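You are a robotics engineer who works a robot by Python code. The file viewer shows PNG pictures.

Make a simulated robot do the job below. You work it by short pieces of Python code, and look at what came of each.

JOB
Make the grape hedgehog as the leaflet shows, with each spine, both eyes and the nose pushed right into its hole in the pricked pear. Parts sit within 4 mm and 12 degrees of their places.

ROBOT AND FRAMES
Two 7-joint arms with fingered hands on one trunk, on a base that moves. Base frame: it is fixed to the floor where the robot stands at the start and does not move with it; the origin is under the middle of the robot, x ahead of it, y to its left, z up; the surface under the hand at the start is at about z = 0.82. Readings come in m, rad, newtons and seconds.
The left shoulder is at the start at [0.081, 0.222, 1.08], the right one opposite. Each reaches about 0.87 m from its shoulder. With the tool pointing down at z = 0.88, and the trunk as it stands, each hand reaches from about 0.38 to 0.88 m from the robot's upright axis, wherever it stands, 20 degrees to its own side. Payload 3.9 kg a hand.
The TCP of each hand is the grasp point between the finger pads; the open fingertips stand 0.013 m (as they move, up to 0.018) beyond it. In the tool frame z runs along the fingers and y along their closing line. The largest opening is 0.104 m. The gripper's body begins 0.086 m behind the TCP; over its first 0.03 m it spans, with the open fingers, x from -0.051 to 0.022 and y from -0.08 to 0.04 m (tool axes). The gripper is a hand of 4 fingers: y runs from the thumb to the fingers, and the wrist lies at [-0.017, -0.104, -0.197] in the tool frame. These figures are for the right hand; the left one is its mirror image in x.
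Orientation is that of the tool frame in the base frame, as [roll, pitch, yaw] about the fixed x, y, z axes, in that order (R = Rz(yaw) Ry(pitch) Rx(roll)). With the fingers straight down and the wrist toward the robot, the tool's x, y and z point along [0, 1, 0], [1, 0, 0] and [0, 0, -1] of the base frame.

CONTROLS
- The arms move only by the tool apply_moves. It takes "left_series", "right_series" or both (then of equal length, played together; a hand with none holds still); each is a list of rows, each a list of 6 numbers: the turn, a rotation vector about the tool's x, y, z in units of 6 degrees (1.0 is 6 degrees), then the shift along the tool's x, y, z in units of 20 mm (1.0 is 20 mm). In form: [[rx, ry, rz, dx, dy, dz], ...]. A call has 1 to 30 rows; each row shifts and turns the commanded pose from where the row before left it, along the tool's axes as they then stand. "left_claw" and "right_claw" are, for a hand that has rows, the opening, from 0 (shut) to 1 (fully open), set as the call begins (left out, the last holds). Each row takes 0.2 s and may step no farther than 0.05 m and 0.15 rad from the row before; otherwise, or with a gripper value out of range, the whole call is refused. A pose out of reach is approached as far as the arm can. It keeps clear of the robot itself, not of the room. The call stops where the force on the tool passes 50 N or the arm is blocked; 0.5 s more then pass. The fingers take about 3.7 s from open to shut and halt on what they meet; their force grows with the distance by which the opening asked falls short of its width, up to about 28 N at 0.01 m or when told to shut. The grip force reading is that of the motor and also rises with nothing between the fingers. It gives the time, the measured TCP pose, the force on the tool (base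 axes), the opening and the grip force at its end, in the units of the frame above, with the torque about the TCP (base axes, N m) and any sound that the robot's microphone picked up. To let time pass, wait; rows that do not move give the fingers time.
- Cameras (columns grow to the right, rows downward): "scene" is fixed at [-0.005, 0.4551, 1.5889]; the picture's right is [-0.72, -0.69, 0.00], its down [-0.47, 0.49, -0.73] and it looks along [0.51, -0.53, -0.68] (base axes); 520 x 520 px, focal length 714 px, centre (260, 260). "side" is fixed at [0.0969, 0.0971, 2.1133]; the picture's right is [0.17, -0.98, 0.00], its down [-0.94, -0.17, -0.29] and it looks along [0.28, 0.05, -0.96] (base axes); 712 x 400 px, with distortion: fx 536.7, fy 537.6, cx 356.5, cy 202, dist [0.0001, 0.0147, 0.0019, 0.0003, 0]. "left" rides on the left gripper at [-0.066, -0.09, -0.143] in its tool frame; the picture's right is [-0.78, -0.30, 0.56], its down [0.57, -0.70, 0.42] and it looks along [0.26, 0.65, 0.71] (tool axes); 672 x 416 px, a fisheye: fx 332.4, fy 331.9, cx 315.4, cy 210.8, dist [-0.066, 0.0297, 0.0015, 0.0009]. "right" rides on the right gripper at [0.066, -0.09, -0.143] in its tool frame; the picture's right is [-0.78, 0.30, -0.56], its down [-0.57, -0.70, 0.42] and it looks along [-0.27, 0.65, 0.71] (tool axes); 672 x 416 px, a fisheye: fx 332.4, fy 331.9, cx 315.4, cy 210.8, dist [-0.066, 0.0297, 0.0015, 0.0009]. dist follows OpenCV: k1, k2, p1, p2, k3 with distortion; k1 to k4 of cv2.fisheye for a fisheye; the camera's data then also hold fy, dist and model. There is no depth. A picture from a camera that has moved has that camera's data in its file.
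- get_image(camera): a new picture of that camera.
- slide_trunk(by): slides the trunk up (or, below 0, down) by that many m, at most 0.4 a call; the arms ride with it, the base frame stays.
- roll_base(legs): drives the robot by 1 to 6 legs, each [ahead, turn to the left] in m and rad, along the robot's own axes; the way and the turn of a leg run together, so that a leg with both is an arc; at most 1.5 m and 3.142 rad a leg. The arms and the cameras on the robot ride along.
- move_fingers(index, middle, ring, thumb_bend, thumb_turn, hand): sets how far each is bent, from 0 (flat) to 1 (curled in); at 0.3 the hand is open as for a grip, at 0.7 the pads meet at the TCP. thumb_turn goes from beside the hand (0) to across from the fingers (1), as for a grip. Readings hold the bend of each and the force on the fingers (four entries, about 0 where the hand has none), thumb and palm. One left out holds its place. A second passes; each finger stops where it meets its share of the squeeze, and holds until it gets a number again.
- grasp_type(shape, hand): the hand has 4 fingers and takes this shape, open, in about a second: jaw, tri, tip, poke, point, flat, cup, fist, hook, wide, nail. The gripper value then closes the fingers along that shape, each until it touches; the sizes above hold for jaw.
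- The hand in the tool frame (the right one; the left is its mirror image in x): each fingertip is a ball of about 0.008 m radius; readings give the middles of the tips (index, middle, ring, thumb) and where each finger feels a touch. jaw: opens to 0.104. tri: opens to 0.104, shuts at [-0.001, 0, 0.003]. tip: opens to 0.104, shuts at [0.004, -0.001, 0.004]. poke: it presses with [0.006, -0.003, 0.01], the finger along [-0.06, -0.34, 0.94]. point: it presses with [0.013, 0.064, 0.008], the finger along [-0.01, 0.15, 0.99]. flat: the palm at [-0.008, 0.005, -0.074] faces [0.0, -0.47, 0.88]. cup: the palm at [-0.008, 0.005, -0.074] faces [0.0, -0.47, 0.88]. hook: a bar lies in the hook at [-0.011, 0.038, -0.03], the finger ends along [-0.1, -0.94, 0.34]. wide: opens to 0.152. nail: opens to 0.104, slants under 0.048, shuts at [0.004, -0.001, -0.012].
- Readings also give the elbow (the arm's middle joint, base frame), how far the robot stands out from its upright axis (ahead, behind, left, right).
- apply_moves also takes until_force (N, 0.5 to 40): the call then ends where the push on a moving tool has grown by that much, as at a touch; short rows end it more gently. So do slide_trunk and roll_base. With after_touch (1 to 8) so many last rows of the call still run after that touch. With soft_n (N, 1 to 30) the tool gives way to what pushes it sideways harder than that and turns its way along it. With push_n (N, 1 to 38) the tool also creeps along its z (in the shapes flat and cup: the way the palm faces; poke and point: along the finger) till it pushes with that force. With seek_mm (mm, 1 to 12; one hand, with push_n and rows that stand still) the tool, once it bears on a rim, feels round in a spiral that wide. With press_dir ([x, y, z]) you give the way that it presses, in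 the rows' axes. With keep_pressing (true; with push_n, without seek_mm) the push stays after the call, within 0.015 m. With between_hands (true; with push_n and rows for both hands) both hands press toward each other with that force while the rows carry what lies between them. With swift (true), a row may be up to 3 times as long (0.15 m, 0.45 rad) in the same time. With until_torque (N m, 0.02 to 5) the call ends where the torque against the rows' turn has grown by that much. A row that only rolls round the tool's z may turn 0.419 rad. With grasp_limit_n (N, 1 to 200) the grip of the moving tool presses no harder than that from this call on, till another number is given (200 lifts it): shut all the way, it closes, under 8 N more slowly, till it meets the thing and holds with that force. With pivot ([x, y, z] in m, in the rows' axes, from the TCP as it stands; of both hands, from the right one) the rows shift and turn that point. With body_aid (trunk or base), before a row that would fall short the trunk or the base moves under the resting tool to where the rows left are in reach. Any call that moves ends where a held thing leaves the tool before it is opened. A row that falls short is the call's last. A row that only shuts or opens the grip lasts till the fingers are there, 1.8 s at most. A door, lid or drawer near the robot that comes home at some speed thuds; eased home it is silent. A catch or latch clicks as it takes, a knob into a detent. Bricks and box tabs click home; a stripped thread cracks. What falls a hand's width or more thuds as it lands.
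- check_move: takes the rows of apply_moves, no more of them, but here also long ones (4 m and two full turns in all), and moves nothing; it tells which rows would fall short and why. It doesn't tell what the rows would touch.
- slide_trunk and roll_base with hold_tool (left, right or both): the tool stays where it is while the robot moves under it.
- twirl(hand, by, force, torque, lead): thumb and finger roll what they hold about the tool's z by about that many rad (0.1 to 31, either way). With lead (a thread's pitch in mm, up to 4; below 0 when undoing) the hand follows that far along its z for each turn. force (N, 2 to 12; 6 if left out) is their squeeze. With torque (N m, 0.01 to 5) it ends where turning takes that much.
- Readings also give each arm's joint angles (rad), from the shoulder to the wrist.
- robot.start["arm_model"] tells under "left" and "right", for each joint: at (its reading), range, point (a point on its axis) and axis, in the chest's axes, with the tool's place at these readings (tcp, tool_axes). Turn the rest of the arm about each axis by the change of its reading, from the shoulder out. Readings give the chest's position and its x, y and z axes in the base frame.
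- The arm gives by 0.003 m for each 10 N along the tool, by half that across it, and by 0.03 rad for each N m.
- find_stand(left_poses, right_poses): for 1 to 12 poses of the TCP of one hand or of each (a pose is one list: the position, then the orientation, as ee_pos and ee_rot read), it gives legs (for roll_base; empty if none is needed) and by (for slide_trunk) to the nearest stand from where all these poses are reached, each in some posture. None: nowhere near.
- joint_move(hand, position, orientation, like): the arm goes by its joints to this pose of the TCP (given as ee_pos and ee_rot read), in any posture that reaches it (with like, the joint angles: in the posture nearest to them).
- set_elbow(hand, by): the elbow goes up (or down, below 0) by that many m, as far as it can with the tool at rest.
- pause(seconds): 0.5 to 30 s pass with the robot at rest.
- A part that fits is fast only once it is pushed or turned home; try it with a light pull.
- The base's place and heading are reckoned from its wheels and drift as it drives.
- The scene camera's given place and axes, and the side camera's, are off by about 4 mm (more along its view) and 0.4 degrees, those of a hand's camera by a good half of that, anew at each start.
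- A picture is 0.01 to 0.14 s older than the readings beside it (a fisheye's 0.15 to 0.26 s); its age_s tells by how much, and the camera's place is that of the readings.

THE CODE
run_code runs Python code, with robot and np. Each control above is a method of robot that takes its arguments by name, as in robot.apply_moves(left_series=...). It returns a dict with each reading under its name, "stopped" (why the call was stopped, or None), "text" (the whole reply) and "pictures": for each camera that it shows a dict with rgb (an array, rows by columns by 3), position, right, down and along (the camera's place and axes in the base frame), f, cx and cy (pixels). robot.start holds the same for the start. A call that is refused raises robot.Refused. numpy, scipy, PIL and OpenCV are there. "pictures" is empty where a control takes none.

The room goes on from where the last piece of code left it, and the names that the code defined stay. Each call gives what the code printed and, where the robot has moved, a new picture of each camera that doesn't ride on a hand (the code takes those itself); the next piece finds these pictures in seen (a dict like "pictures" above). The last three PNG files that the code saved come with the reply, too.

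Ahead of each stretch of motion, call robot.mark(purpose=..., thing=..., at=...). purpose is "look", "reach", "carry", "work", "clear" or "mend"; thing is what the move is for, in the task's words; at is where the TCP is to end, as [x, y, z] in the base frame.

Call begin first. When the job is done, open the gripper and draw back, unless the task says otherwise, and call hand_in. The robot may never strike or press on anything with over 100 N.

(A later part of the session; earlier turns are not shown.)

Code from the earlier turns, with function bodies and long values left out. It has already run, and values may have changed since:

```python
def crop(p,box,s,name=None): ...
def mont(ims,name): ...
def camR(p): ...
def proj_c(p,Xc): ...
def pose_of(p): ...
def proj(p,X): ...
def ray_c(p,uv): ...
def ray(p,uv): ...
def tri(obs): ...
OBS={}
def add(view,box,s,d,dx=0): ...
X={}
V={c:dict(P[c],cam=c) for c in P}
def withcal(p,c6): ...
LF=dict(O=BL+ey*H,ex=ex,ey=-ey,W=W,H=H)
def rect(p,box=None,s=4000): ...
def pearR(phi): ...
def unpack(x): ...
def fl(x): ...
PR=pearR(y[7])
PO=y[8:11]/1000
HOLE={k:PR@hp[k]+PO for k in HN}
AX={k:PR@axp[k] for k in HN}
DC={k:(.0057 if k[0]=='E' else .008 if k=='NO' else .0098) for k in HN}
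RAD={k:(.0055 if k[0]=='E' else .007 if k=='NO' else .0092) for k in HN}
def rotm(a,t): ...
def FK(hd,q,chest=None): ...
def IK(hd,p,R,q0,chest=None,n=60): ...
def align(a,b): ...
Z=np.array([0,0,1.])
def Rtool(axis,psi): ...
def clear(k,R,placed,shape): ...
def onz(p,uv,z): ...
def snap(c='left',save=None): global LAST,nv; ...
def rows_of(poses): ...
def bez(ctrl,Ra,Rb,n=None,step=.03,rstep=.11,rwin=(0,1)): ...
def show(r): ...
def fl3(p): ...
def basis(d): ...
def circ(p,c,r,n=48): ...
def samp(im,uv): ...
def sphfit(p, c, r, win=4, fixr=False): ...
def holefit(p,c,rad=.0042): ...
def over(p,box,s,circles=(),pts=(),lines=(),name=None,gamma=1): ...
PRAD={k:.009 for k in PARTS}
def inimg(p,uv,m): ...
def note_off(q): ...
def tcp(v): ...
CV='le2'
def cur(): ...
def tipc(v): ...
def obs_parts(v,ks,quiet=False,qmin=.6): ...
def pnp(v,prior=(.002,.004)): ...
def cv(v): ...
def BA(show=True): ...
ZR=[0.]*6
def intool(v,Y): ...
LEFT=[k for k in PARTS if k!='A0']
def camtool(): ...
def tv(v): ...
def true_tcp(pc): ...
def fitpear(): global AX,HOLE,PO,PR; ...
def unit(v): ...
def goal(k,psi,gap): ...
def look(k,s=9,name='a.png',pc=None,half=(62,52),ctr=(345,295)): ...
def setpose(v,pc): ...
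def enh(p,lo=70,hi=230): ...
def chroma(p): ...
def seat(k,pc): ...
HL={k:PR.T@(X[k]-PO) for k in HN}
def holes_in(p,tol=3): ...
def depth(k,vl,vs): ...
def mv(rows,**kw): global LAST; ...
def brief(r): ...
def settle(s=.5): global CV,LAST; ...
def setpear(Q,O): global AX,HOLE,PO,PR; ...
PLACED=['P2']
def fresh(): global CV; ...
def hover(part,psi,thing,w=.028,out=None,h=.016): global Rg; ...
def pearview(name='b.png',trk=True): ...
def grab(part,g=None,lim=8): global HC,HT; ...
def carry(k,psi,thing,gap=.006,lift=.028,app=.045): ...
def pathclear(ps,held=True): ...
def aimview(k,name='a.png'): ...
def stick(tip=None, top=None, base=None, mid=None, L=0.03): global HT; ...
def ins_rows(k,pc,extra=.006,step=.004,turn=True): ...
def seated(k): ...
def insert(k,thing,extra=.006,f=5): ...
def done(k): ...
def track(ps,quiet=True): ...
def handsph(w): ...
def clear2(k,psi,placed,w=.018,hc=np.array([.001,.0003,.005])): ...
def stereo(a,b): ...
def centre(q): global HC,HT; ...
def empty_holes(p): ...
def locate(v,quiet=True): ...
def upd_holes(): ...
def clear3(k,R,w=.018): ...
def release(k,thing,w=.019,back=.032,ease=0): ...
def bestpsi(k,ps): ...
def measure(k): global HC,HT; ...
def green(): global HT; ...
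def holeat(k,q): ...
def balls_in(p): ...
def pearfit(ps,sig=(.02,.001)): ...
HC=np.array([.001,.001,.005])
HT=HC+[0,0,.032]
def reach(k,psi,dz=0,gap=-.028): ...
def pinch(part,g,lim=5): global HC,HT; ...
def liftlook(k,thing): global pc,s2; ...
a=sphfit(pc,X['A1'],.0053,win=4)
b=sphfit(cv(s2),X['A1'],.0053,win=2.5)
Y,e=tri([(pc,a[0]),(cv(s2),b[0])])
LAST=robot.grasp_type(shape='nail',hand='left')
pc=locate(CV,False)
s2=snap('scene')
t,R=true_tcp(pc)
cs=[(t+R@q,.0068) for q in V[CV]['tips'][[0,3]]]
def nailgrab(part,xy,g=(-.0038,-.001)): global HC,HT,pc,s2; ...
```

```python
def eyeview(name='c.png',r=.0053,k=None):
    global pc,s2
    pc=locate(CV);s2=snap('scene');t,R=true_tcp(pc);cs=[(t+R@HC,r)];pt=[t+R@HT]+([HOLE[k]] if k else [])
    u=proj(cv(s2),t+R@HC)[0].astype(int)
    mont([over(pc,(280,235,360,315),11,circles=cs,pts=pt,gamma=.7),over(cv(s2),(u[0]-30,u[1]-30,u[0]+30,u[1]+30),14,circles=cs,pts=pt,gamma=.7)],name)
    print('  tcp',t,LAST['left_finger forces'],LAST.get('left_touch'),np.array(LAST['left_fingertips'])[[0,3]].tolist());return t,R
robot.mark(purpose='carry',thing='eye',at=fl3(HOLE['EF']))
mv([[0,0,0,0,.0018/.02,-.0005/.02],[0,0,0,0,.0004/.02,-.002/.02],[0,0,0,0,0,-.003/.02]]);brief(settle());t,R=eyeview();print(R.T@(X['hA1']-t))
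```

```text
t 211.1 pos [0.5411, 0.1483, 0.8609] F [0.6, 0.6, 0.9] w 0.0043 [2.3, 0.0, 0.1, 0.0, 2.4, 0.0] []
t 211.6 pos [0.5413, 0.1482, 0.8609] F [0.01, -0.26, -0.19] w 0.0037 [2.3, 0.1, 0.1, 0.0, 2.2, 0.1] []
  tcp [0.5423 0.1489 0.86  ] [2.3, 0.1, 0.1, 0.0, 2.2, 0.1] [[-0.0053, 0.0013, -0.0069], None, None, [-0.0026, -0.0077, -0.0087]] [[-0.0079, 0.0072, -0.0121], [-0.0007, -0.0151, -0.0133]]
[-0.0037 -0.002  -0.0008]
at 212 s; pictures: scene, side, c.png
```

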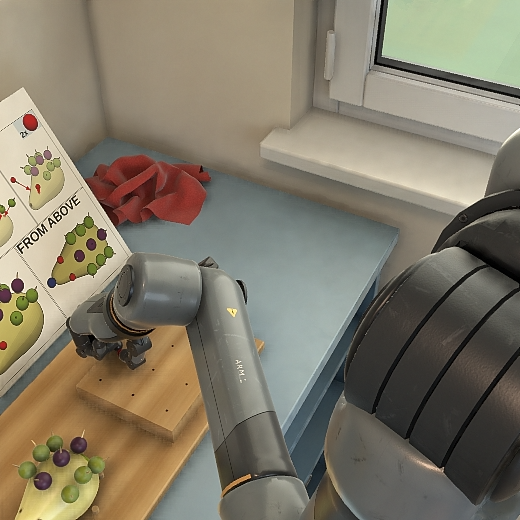

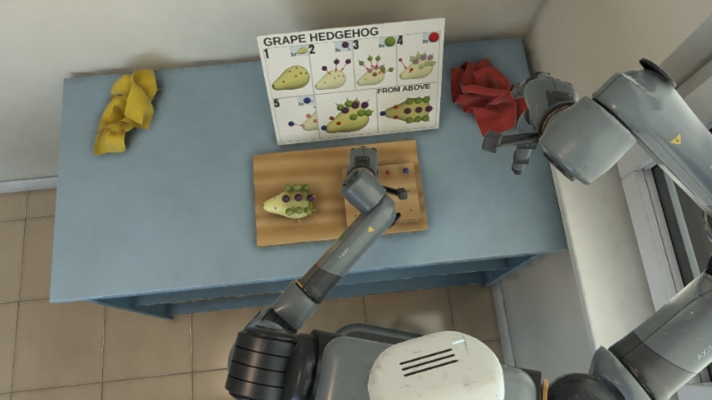

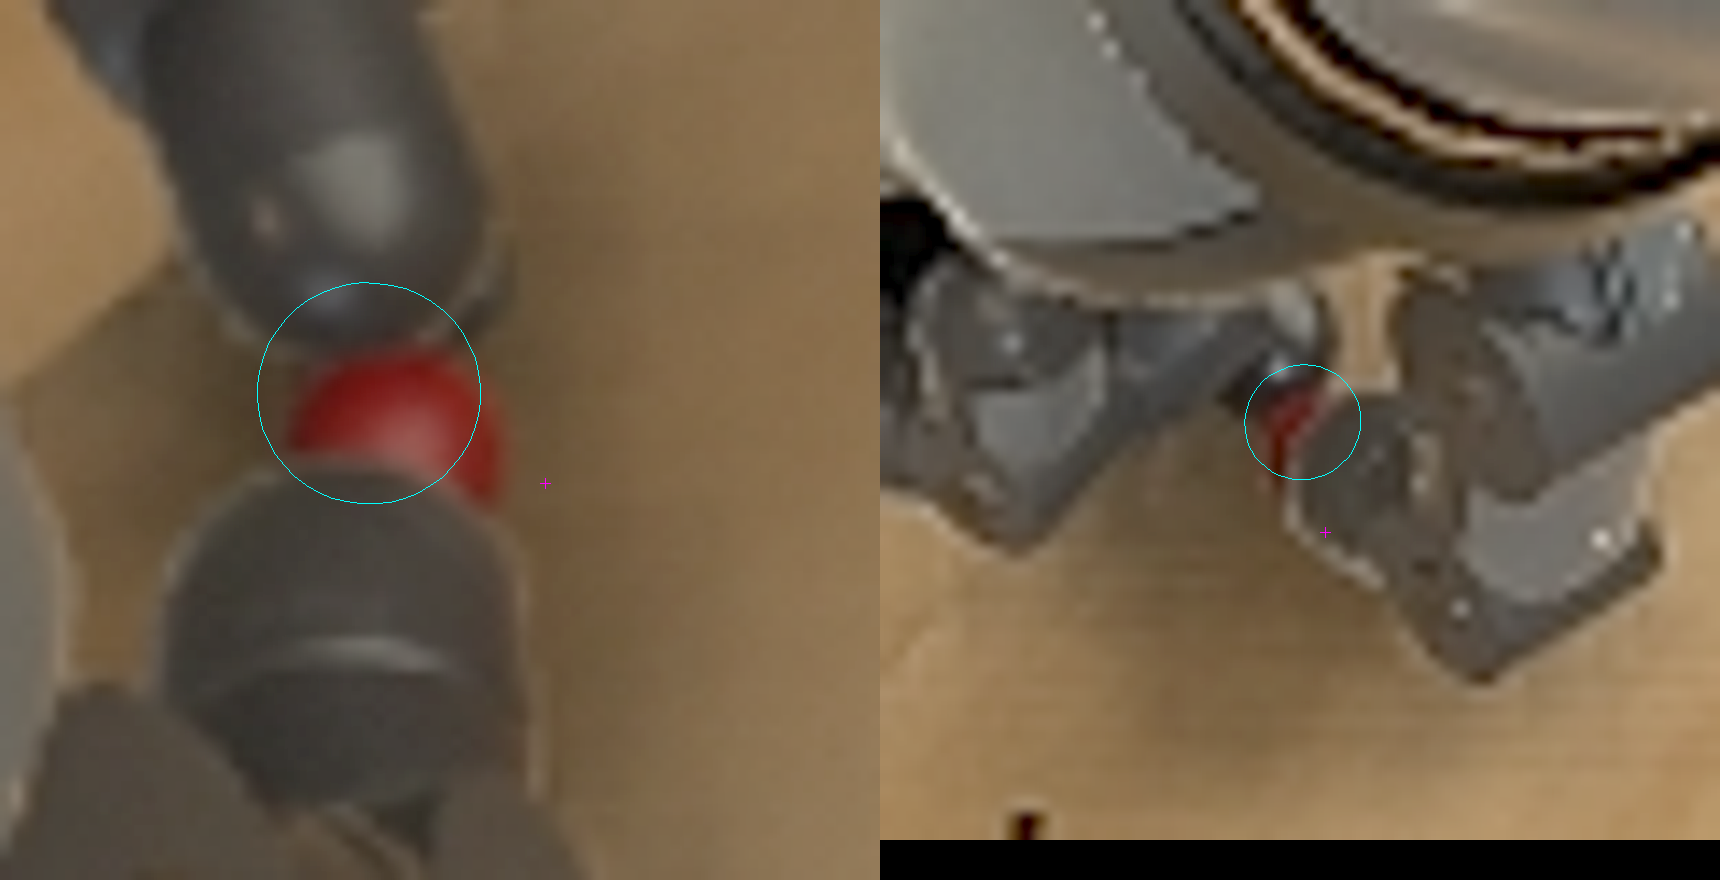

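```python
mv([[0,0,0,0,.0003/.02,-.003/.02]]*2);brief(settle());HC=np.array([-.0036,-.003,-.0069]);HT=HC+[0,0,.016];t,R=eyeview();print(R.T@(X['hA1']-t))
```

```text
t 212.3 pos [0.5419, 0.1489, 0.8663] F [-0.6, 1.3, -0.4] w 0.0037 [2.1, 0.1, 0.0, 0.1, 2.2, 0.1] []
t 212.8 pos [0.5418, 0.1488, 0.8661] F [0.01, -0.28, 0.13] w 0.0037 [2.3, 0.1, 0.0, 0.0, 2.1, 0.0] []
  tcp [0.543  0.149  0.8661] [2.3, 0.1, 0.0, 0.0, 2.1, 0.0] [[-0.0034, 0.0013, -0.006], None, None, [-0.0022, -0.008, -0.0082]] [[-0.0079, 0.0072, -0.0121], [-0.0007, -0.0151, -0.0133]]
[-0.0037 -0.0027  0.0053]
at 213 s; pictures: scene, side, c.png
```

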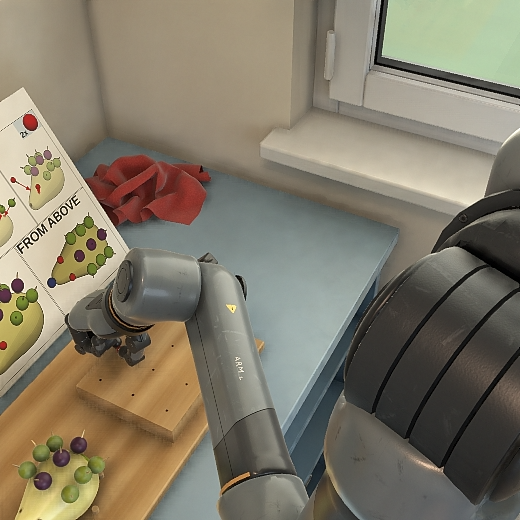

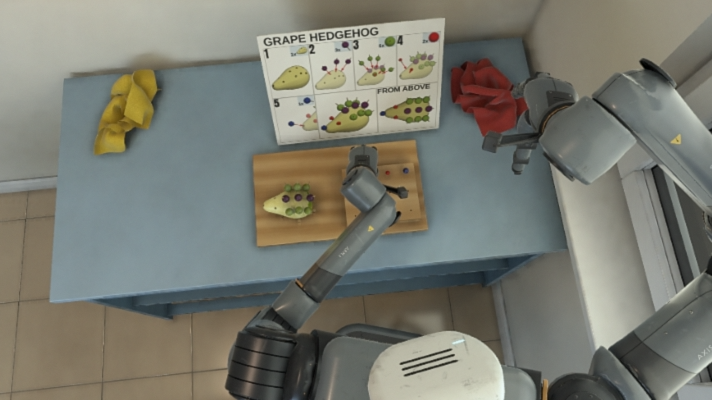

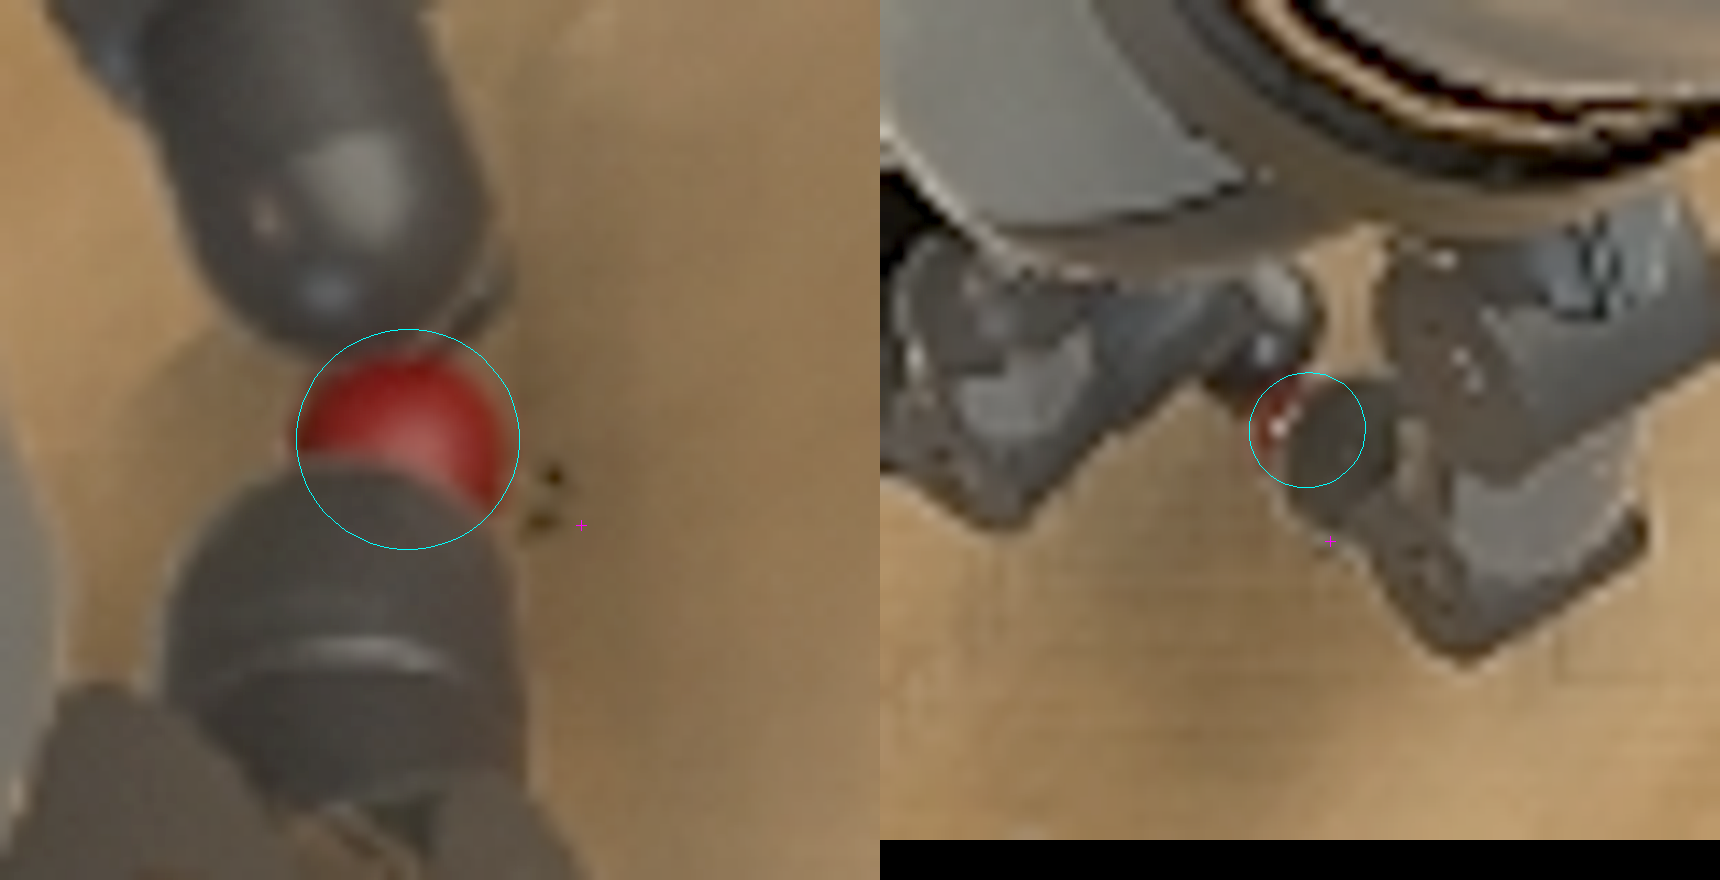

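```python
def redc(v):
    a=V[v]['rgb'][255:300,295:340].astype(float);w=np.clip((a[...,0]-a[...,1])/(a[...,0]+1)-.35,0,.25);yy,xx=np.mgrid[255:300,295:340]+.5
    return np.array([(w*xx).sum(),(w*yy).sum()])/w.sum(),round(w.sum()*4)
v0=CV;brief(settle(3));t,R=eyeview()
for v in [v for v in V if v.startswith('le')][-4:]: print(v,redc(v))
```

```text
t 215.8 pos [0.542, 0.1487, 0.866] F [0.06, 0.14, -0.11] w 0.0043 [3.1, 0.1, 0.0, 0.0, 2.8, 0.0] []
  tcp [0.5431 0.149  0.8658] [3.1, 0.1, 0.0, 0.0, 2.8, 0.0] [[-0.005, 0.0021, -0.0065], None, None, [-0.0028, -0.0084, -0.0072]] [[-0.0076, 0.0057, -0.0108], [0.0, -0.0135, -0.0145]]
le122 (array([313.9418, 271.1952]), 204)
le124 (array([316.9752, 272.8283]), 198)
le126 (array([317.5858, 273.1921]), 188)
le128 (array([316.8221, 272.5884]), 188)
at 216 s; pictures: scene, side, c.png
```

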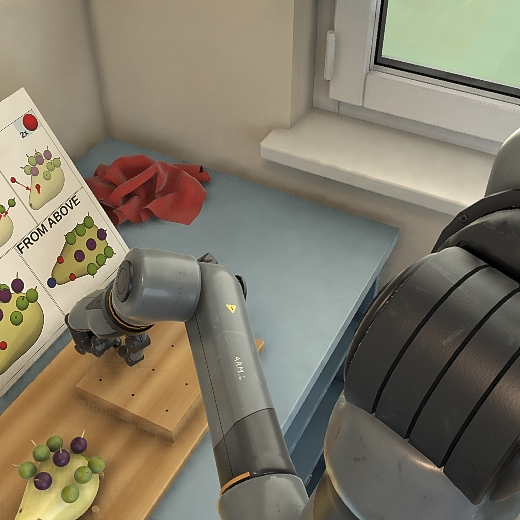

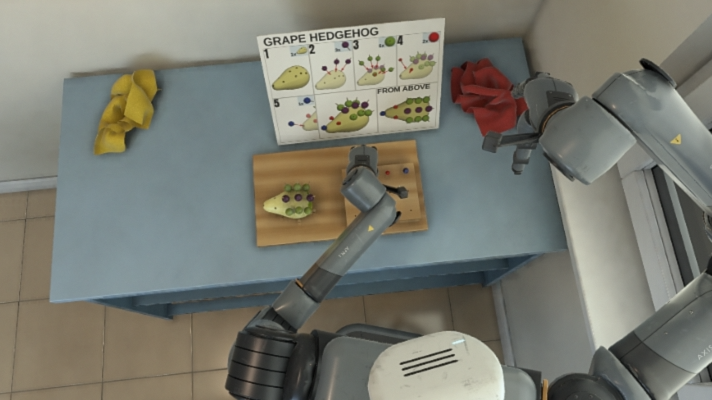

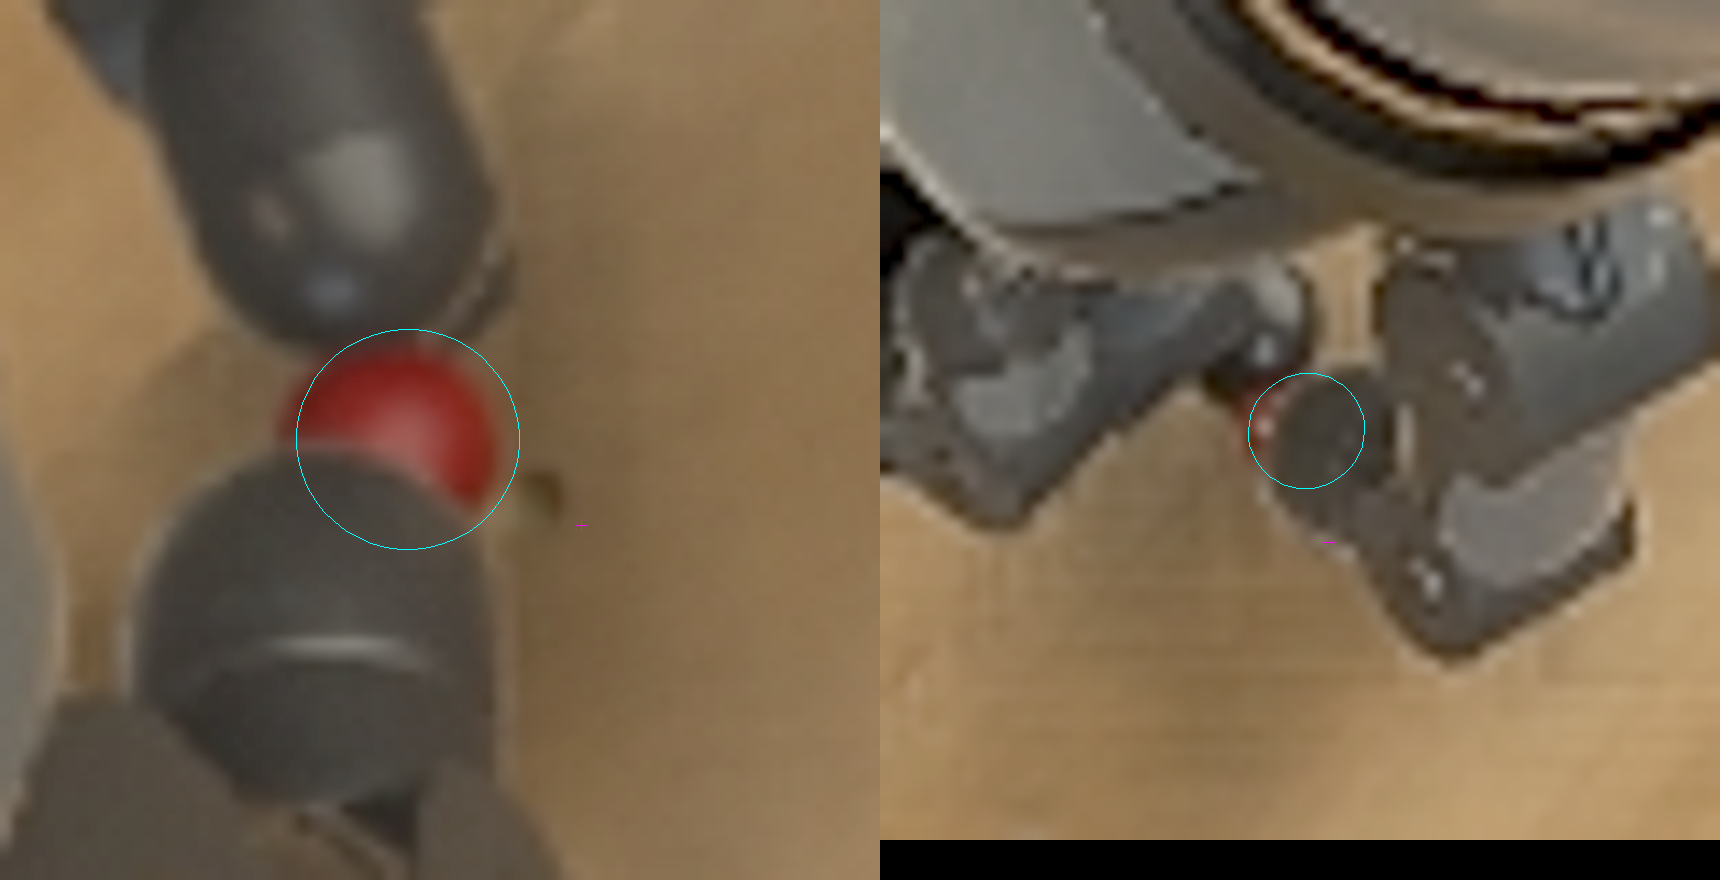

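```python
HC=onz(camtool(),(280+385/11,235+452/11),-.0066);HT=HC+[-.0005,0,.016];print(HC)
def carry2(k,psi,thing,gap=.007,lift=.018,app=.04,top=.97,**kw):
    p,R=cur();tg,Rb=goal(k,psi,gap)
    ps=[(p+Z*lift*s,R) for s in(0,.2,.55)];p1=p+Z*lift;c2=tg+AX[k]*app*1.5;c2[2]=max(c2[2],top)
    ps+=bez([p1,np.r_[p1[:2],top],c2,tg+AX[k]*app,tg],R,Rb,step=.028,rstep=.12,rwin=(.05,.85))
    rows=rows_of(ps);ck=robot.check_move(left_series=rows)['text'];assert ck.startswith('every row'),ck
    m=1
    for p_,R_ in ps:
        for q in[(-.008,.006,-.012),(-.008,.025,-.015),(0,-.014,-.014),(0,-.033,-.018),(.012,.025,-.02),(.033,.025,-.022),(-.008,.045,-.035),tuple(HT-[0,0,.01])]:
            for j in PLACED:
                for l,r in((DC[j],RAD[j]),(.028*(RAD[j]>.008),.001)): m=min(m,np.linalg.norm(p_+R_@q-HOLE[j]-AX[j]*l)-r-.011)
    print('  rows',len(rows),'clear',m);assert m>.004
    robot.mark(purpose='carry',thing=thing,at=fl3(goal(k,psi,-np.linalg.norm(HT-HC)+DC[k])[0]))
    mv(rows,**kw);settle()
carry2('EF',10,'eye',top=.94,grasp_limit_n=3);t,R=eyeview(k='EF');ins_rows('EF',pc);print(redc(CV),list(OBS[CV]),{j:(uv-proj(pc,PR@HL[j]+PO)[0]).round(1).tolist() for j,uv in holes_in(pc,4).items()})
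crop(V[CV],(0,0,672,416),2,'b.png')
```

```text
[-0.0021 -0.0027 -0.0066]
  rows 22 clear 0.008169781617358318
t 220.6 pos [0.4478, 0.366, 0.8872] F [-0.3, -0.4, 1.0] w 0.0038 [3.2, 0.0, 0.0, 0.0, 3.0, 0.0] []
  tcp [0.4481 0.3657 0.8873] [3.2, 0.0, 0.0, 0.1, 3.0, 0.0] [[-0.0059, 0.0005, -0.007], None, None, [-0.0019, -0.0084, -0.0077]] [[-0.0076, 0.0057, -0.0108], [0.0, -0.0135, -0.0145]]
  lat [ 0.0007 -0.0002  0.    ] gap 0.0061 angle 0.4
(array([317.1566, 273.1352]), 182) ['A2', 'hA0', 'hA1', 'hB0', 'hB1', 'hB2', 'hB3', 'hC0'] {}
at 221 s; pictures: scene, side, c.png, b.png
```

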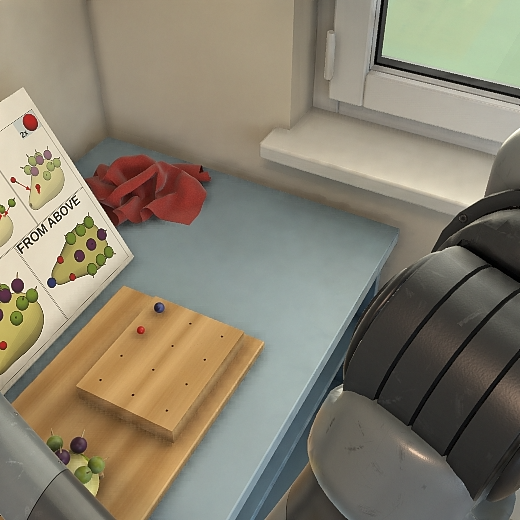

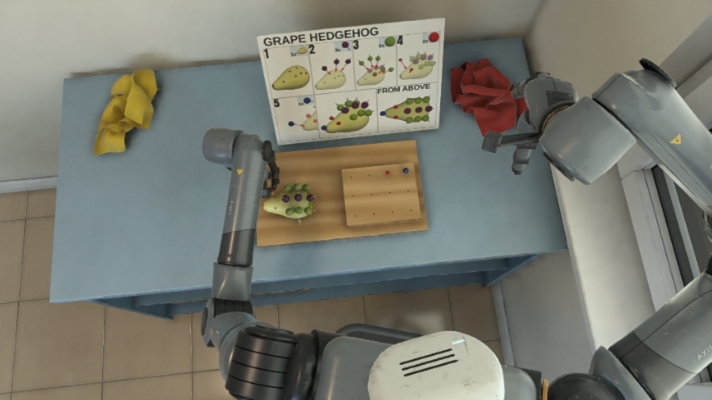

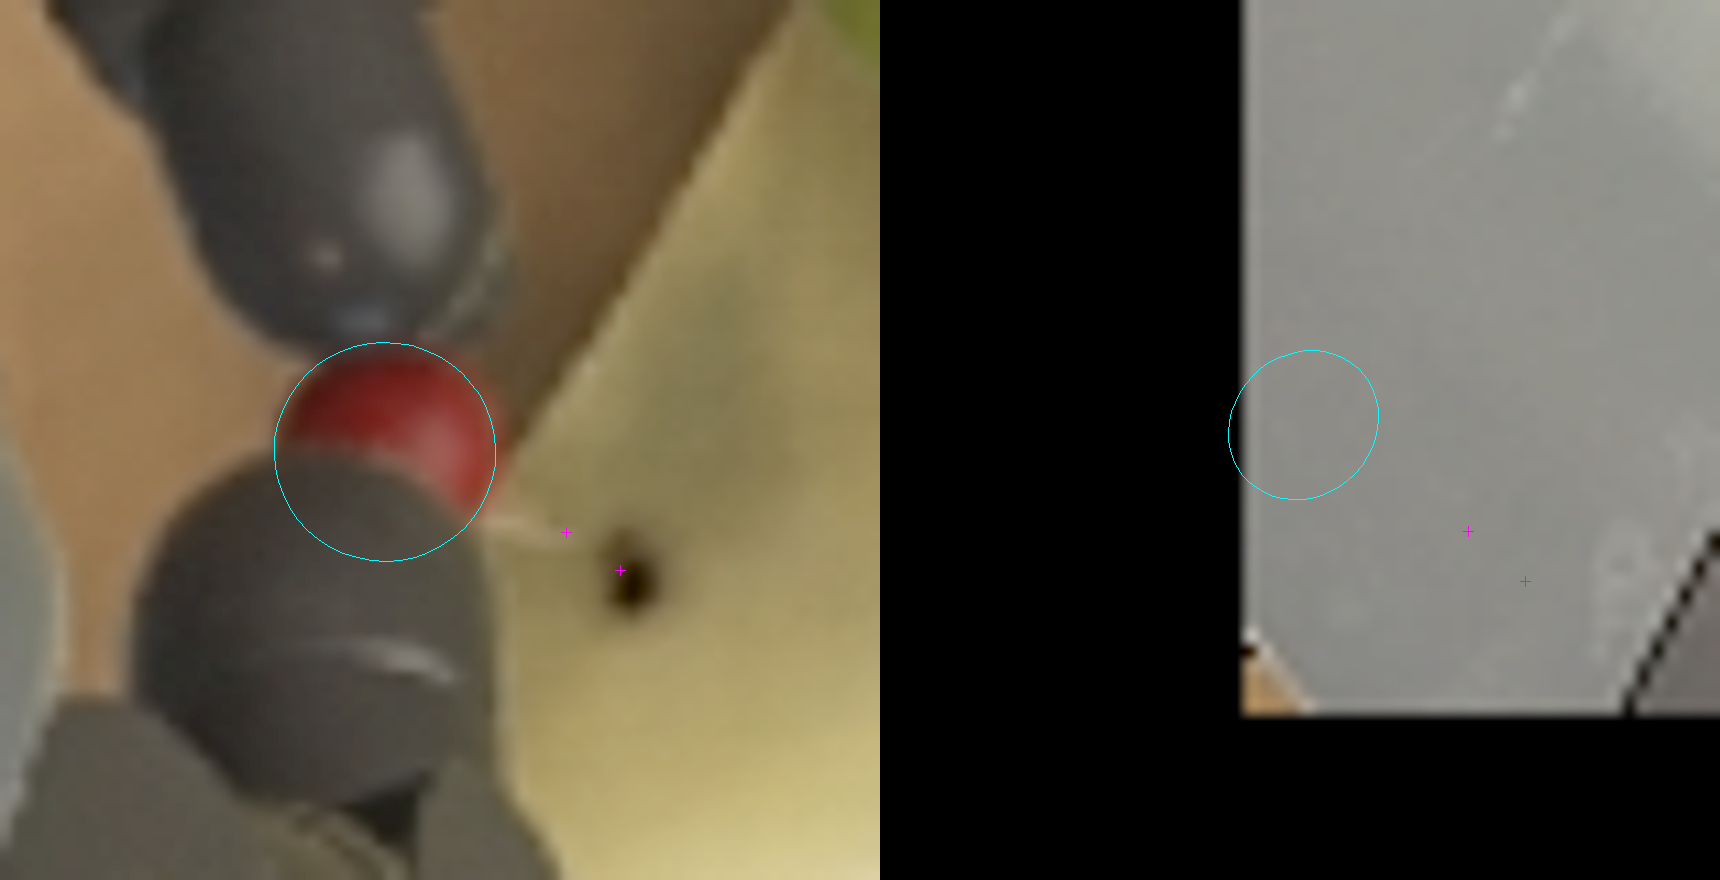

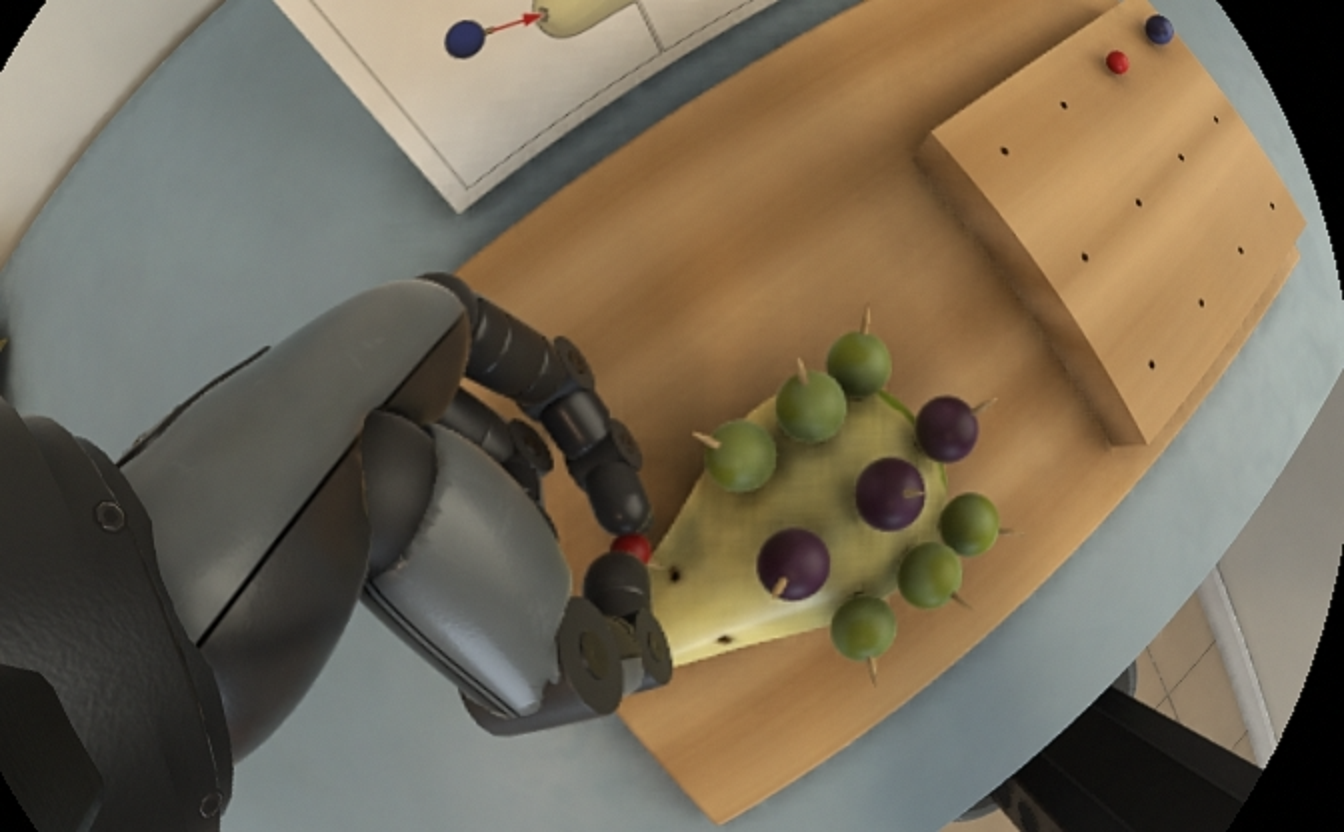

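```python
f11=lambda q:(280+q[0]/11,235+q[1]/11)
def pin(c,tp,L,z=None):
    global HC,HT
    ct=camtool();HC=onz(ct,f11(c),HC[2] if z is None else z);o,d=ray(ct,f11(tp));d=d[0];b=(HC-o)@d;HT=o+d*(b+np.sqrt(L*L-((HC-o)@(HC-o)-b*b)));print('  ',L,HC,HT,unit(HT-HC))
def holeat11(k,q):
    o,d=ray(pc,f11(q));Y=o+d[0]*((HOLE[k]-o)@d[0]);print('  hole shift',Y-HOLE[k]);setpear(PR,PO+Y-HOLE[k])
for L in(.014,.015,.016): pin((393,457),(568,545),L)
track([pc,cv(s2),cv(snap('side'))],False);print((proj(pc,HOLE['EF'])[0]-[280,235])*11)
LF['O']=LF['O']+[-.002,0,.004]
mont([rect(cv(v),(.305,.075,.355,.135),12000) for v in['right','left','le2']],'a.png')
over(pc,(305,260,350,300),22,name='b.png',gamma=.8)
```

```text
0.014 [-0.0024 -0.0032 -0.0066] [-0.0033 -0.0046  0.0073] [-0.0632 -0.0985  0.9931]
   0.015 [-0.0024 -0.0032 -0.0066] [-0.0028 -0.004   0.0084] [-0.0287 -0.0514  0.9983]
   0.016 [-0.0024 -0.0032 -0.0066] [-0.0024 -0.0034  0.0094] [ 0.0004 -0.0118  0.9999]
  pear [-0.     -0.0001 -0.0068  0.0006  0.0025 -0.    ] [[], [], ['EN'], ['P2', 'P1', 'P3', 'F2', 'F3', 'F1', 'N2', 'N3', 'N1'], ['P3', 'F3', 'N2', 'N3'], ['P2', 'P1', 'P3']]
[628.9422 579.2795]
at 221 s; pictures: a.png, b.png
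```

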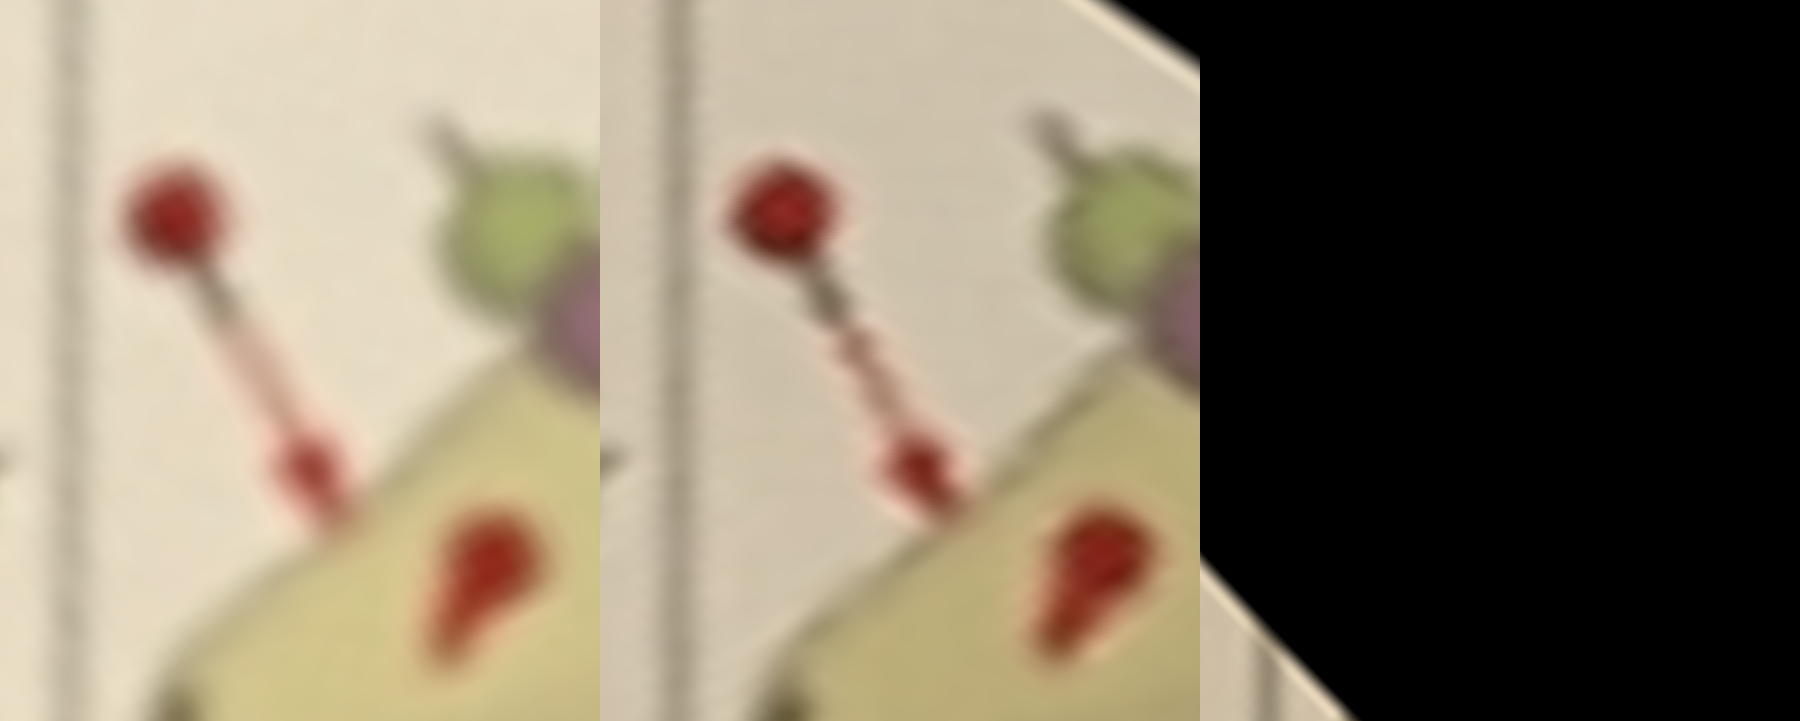

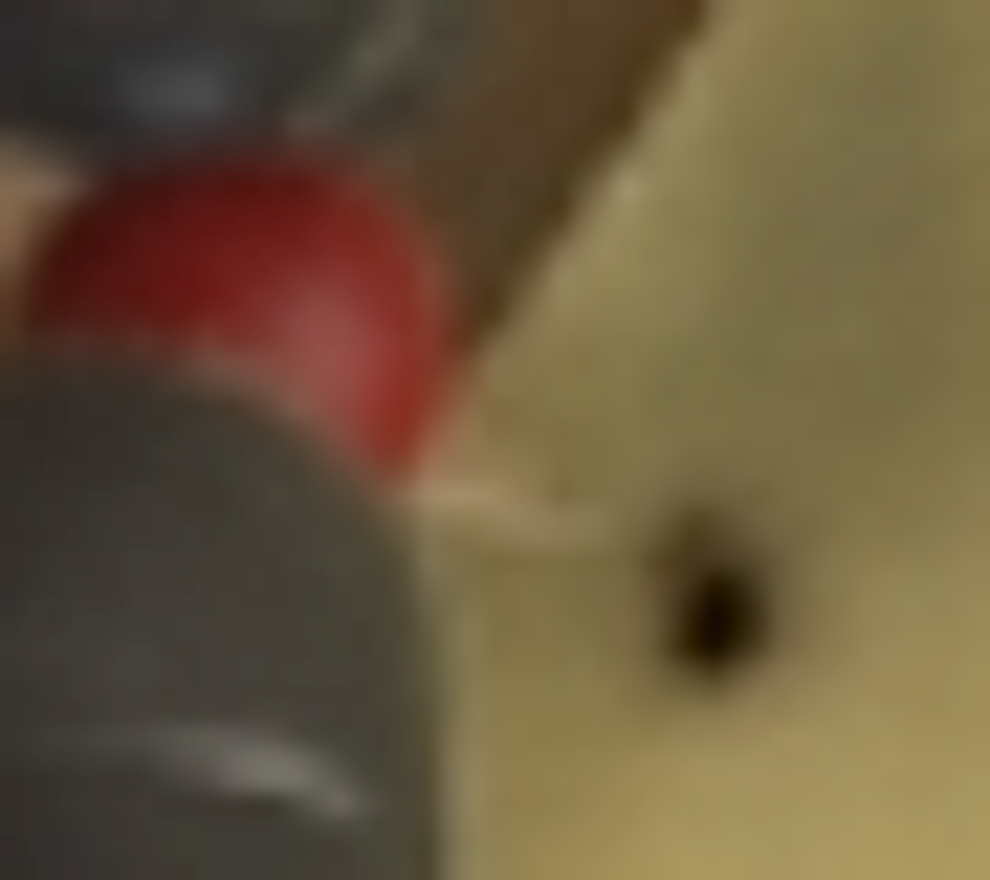

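```python
pin((393,457),(572,542),.0155)
def start_pin(k,thing,dep=.001):
    t,R=true_tcp(pc);a=AX[k];gap=(t+R@HT-HOLE[k])@a;R2=align(R@unit(HT-HC),-a)@R;at=lambda g:(HOLE[k]+g*a-R2@HT,R2)
    ins_rows(k,pc);robot.mark(purpose='work',thing=thing,at=fl3(at(DC[k]-np.linalg.norm(HT-HC))[0]))
    mv(rows_of([(t,R)]+[at(g) for g in np.linspace(gap-.002,-dep,3)]),until_force=2.5);brief(settle())
start_pin('EF','eye');t,R=eyeview(k='EF');ins_rows('EF',pc)
```

```text
0.0155 [-0.0024 -0.0032 -0.0066] [-0.0029 -0.0036  0.0089] [-0.0309 -0.0294  0.9991]
  lat [0.001  0.0002 0.    ] gap 0.0071 angle 1.6
t 222.0 pos [0.4425, 0.3643, 0.8812] F [-0.1, -0.5, 0.2] w 0.0032 [3.5, 0.1, 0.0, 0.0, 3.4, 0.0] []
t 222.5 pos [0.4426, 0.3642, 0.8812] F [-0.12, 0.05, 0.15] w 0.0032 [3.4, 0.0, 0.1, 0.0, 3.2, 0.1] []
  tcp [0.4432 0.3638 0.8815] [3.4, 0.0, 0.1, 0.0, 3.2, 0.1] [[-0.0045, 0.0011, -0.0059], None, None, [-0.0023, -0.0088, -0.0086]] [[-0.0075, 0.0058, -0.011], [-0.0003, -0.0151, -0.0137]]
  lat [0.0001 0.0007 0.    ] gap -0.0008 angle 0.3
at 223 s; pictures: scene, side, c.png
```

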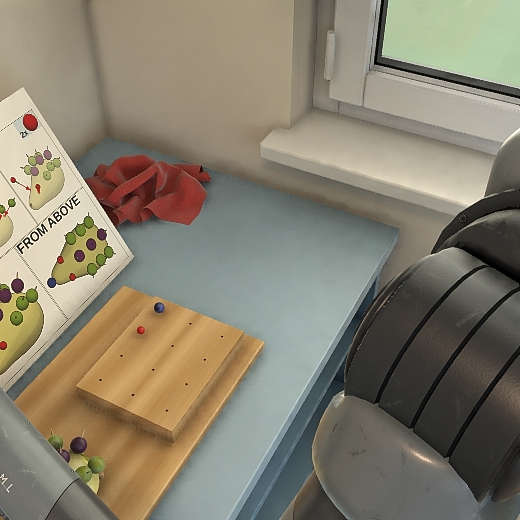

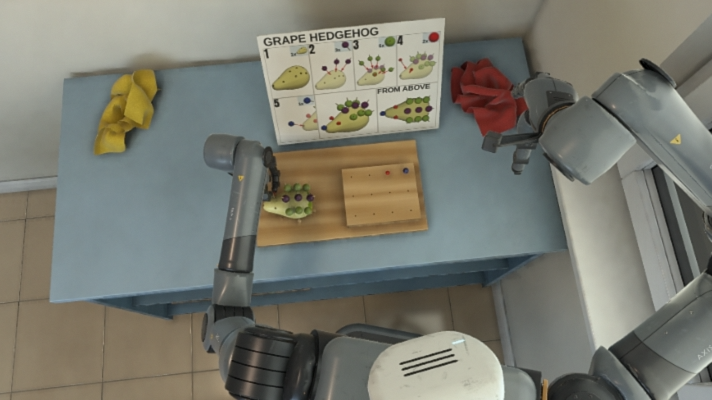

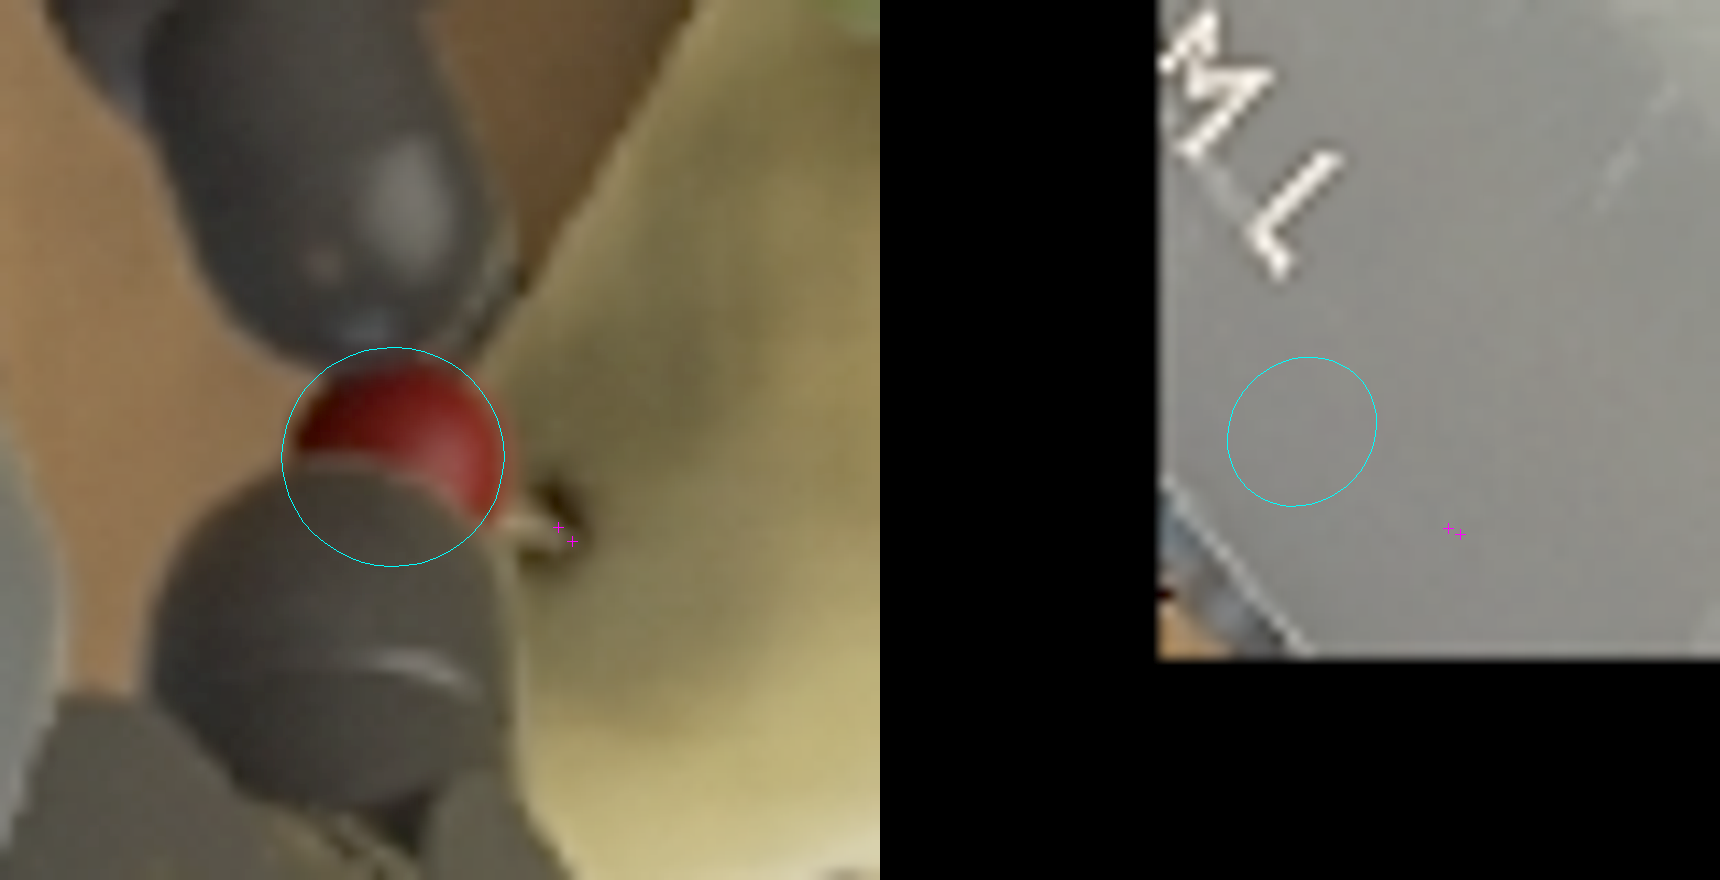

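```python
def push_pin(k,extra=.003,f=3):
    t,R=true_tcp(pc);a=AX[k];g0=(t+R@HC-HOLE[k])@a;at=lambda g:(HOLE[k]+g*a-R@HC,R)
    mv(rows_of([(t,R)]+[at(g) for g in np.linspace(g0-.002,DC[k]-extra,5)]),until_force=f);brief(settle())
    t,R=eyeview(k=k,r=RAD[k]-.0002);e=t+R@HC-HOLE[k];print('  hand depth',round(e@a*1000,1),'lat',(R.T@(e-(e@a)*a)*1000).round(1),'F',R.T@LAST['left_mean force'])
    print('  pear',pearfit([pc,cv(s2)],(.03,.002))[2])
push_pin('EF');crop(V[CV],(250,130,530,360),4,'b.png')
```

```text
t 223.9 pos [0.437, 0.3594, 0.8722] F [0.9, 1.1, 1.6] w 0.003 [3.4, 0.1, 0.1, 0.1, 4.2, 0.0] []
t 224.4 pos [0.437, 0.3592, 0.8722] F [0.67, 1.02, 0.92] w 0.003 [3.4, 0.0, 0.1, 0.0, 4.2, 0.0] []
  tcp [0.4372 0.3596 0.8721] [3.4, 0.0, 0.1, 0.0, 4.2, 0.0] [[-0.0036, 0.0007, -0.0059], None, None, [-0.0023, -0.0084, -0.0079]] [[-0.0075, 0.0058, -0.011], [-0.0003, -0.0151, -0.0137]]
  hand depth 2.8 lat [-0.2 -0.3 -0. ] F [ 0.6059  0.1064 -1.399 ]
  pear [-0.003  -0.0076  0.0105  0.0007  0.0015  0.0002]
at 225 s; pictures: scene, side, c.png, b.png
```

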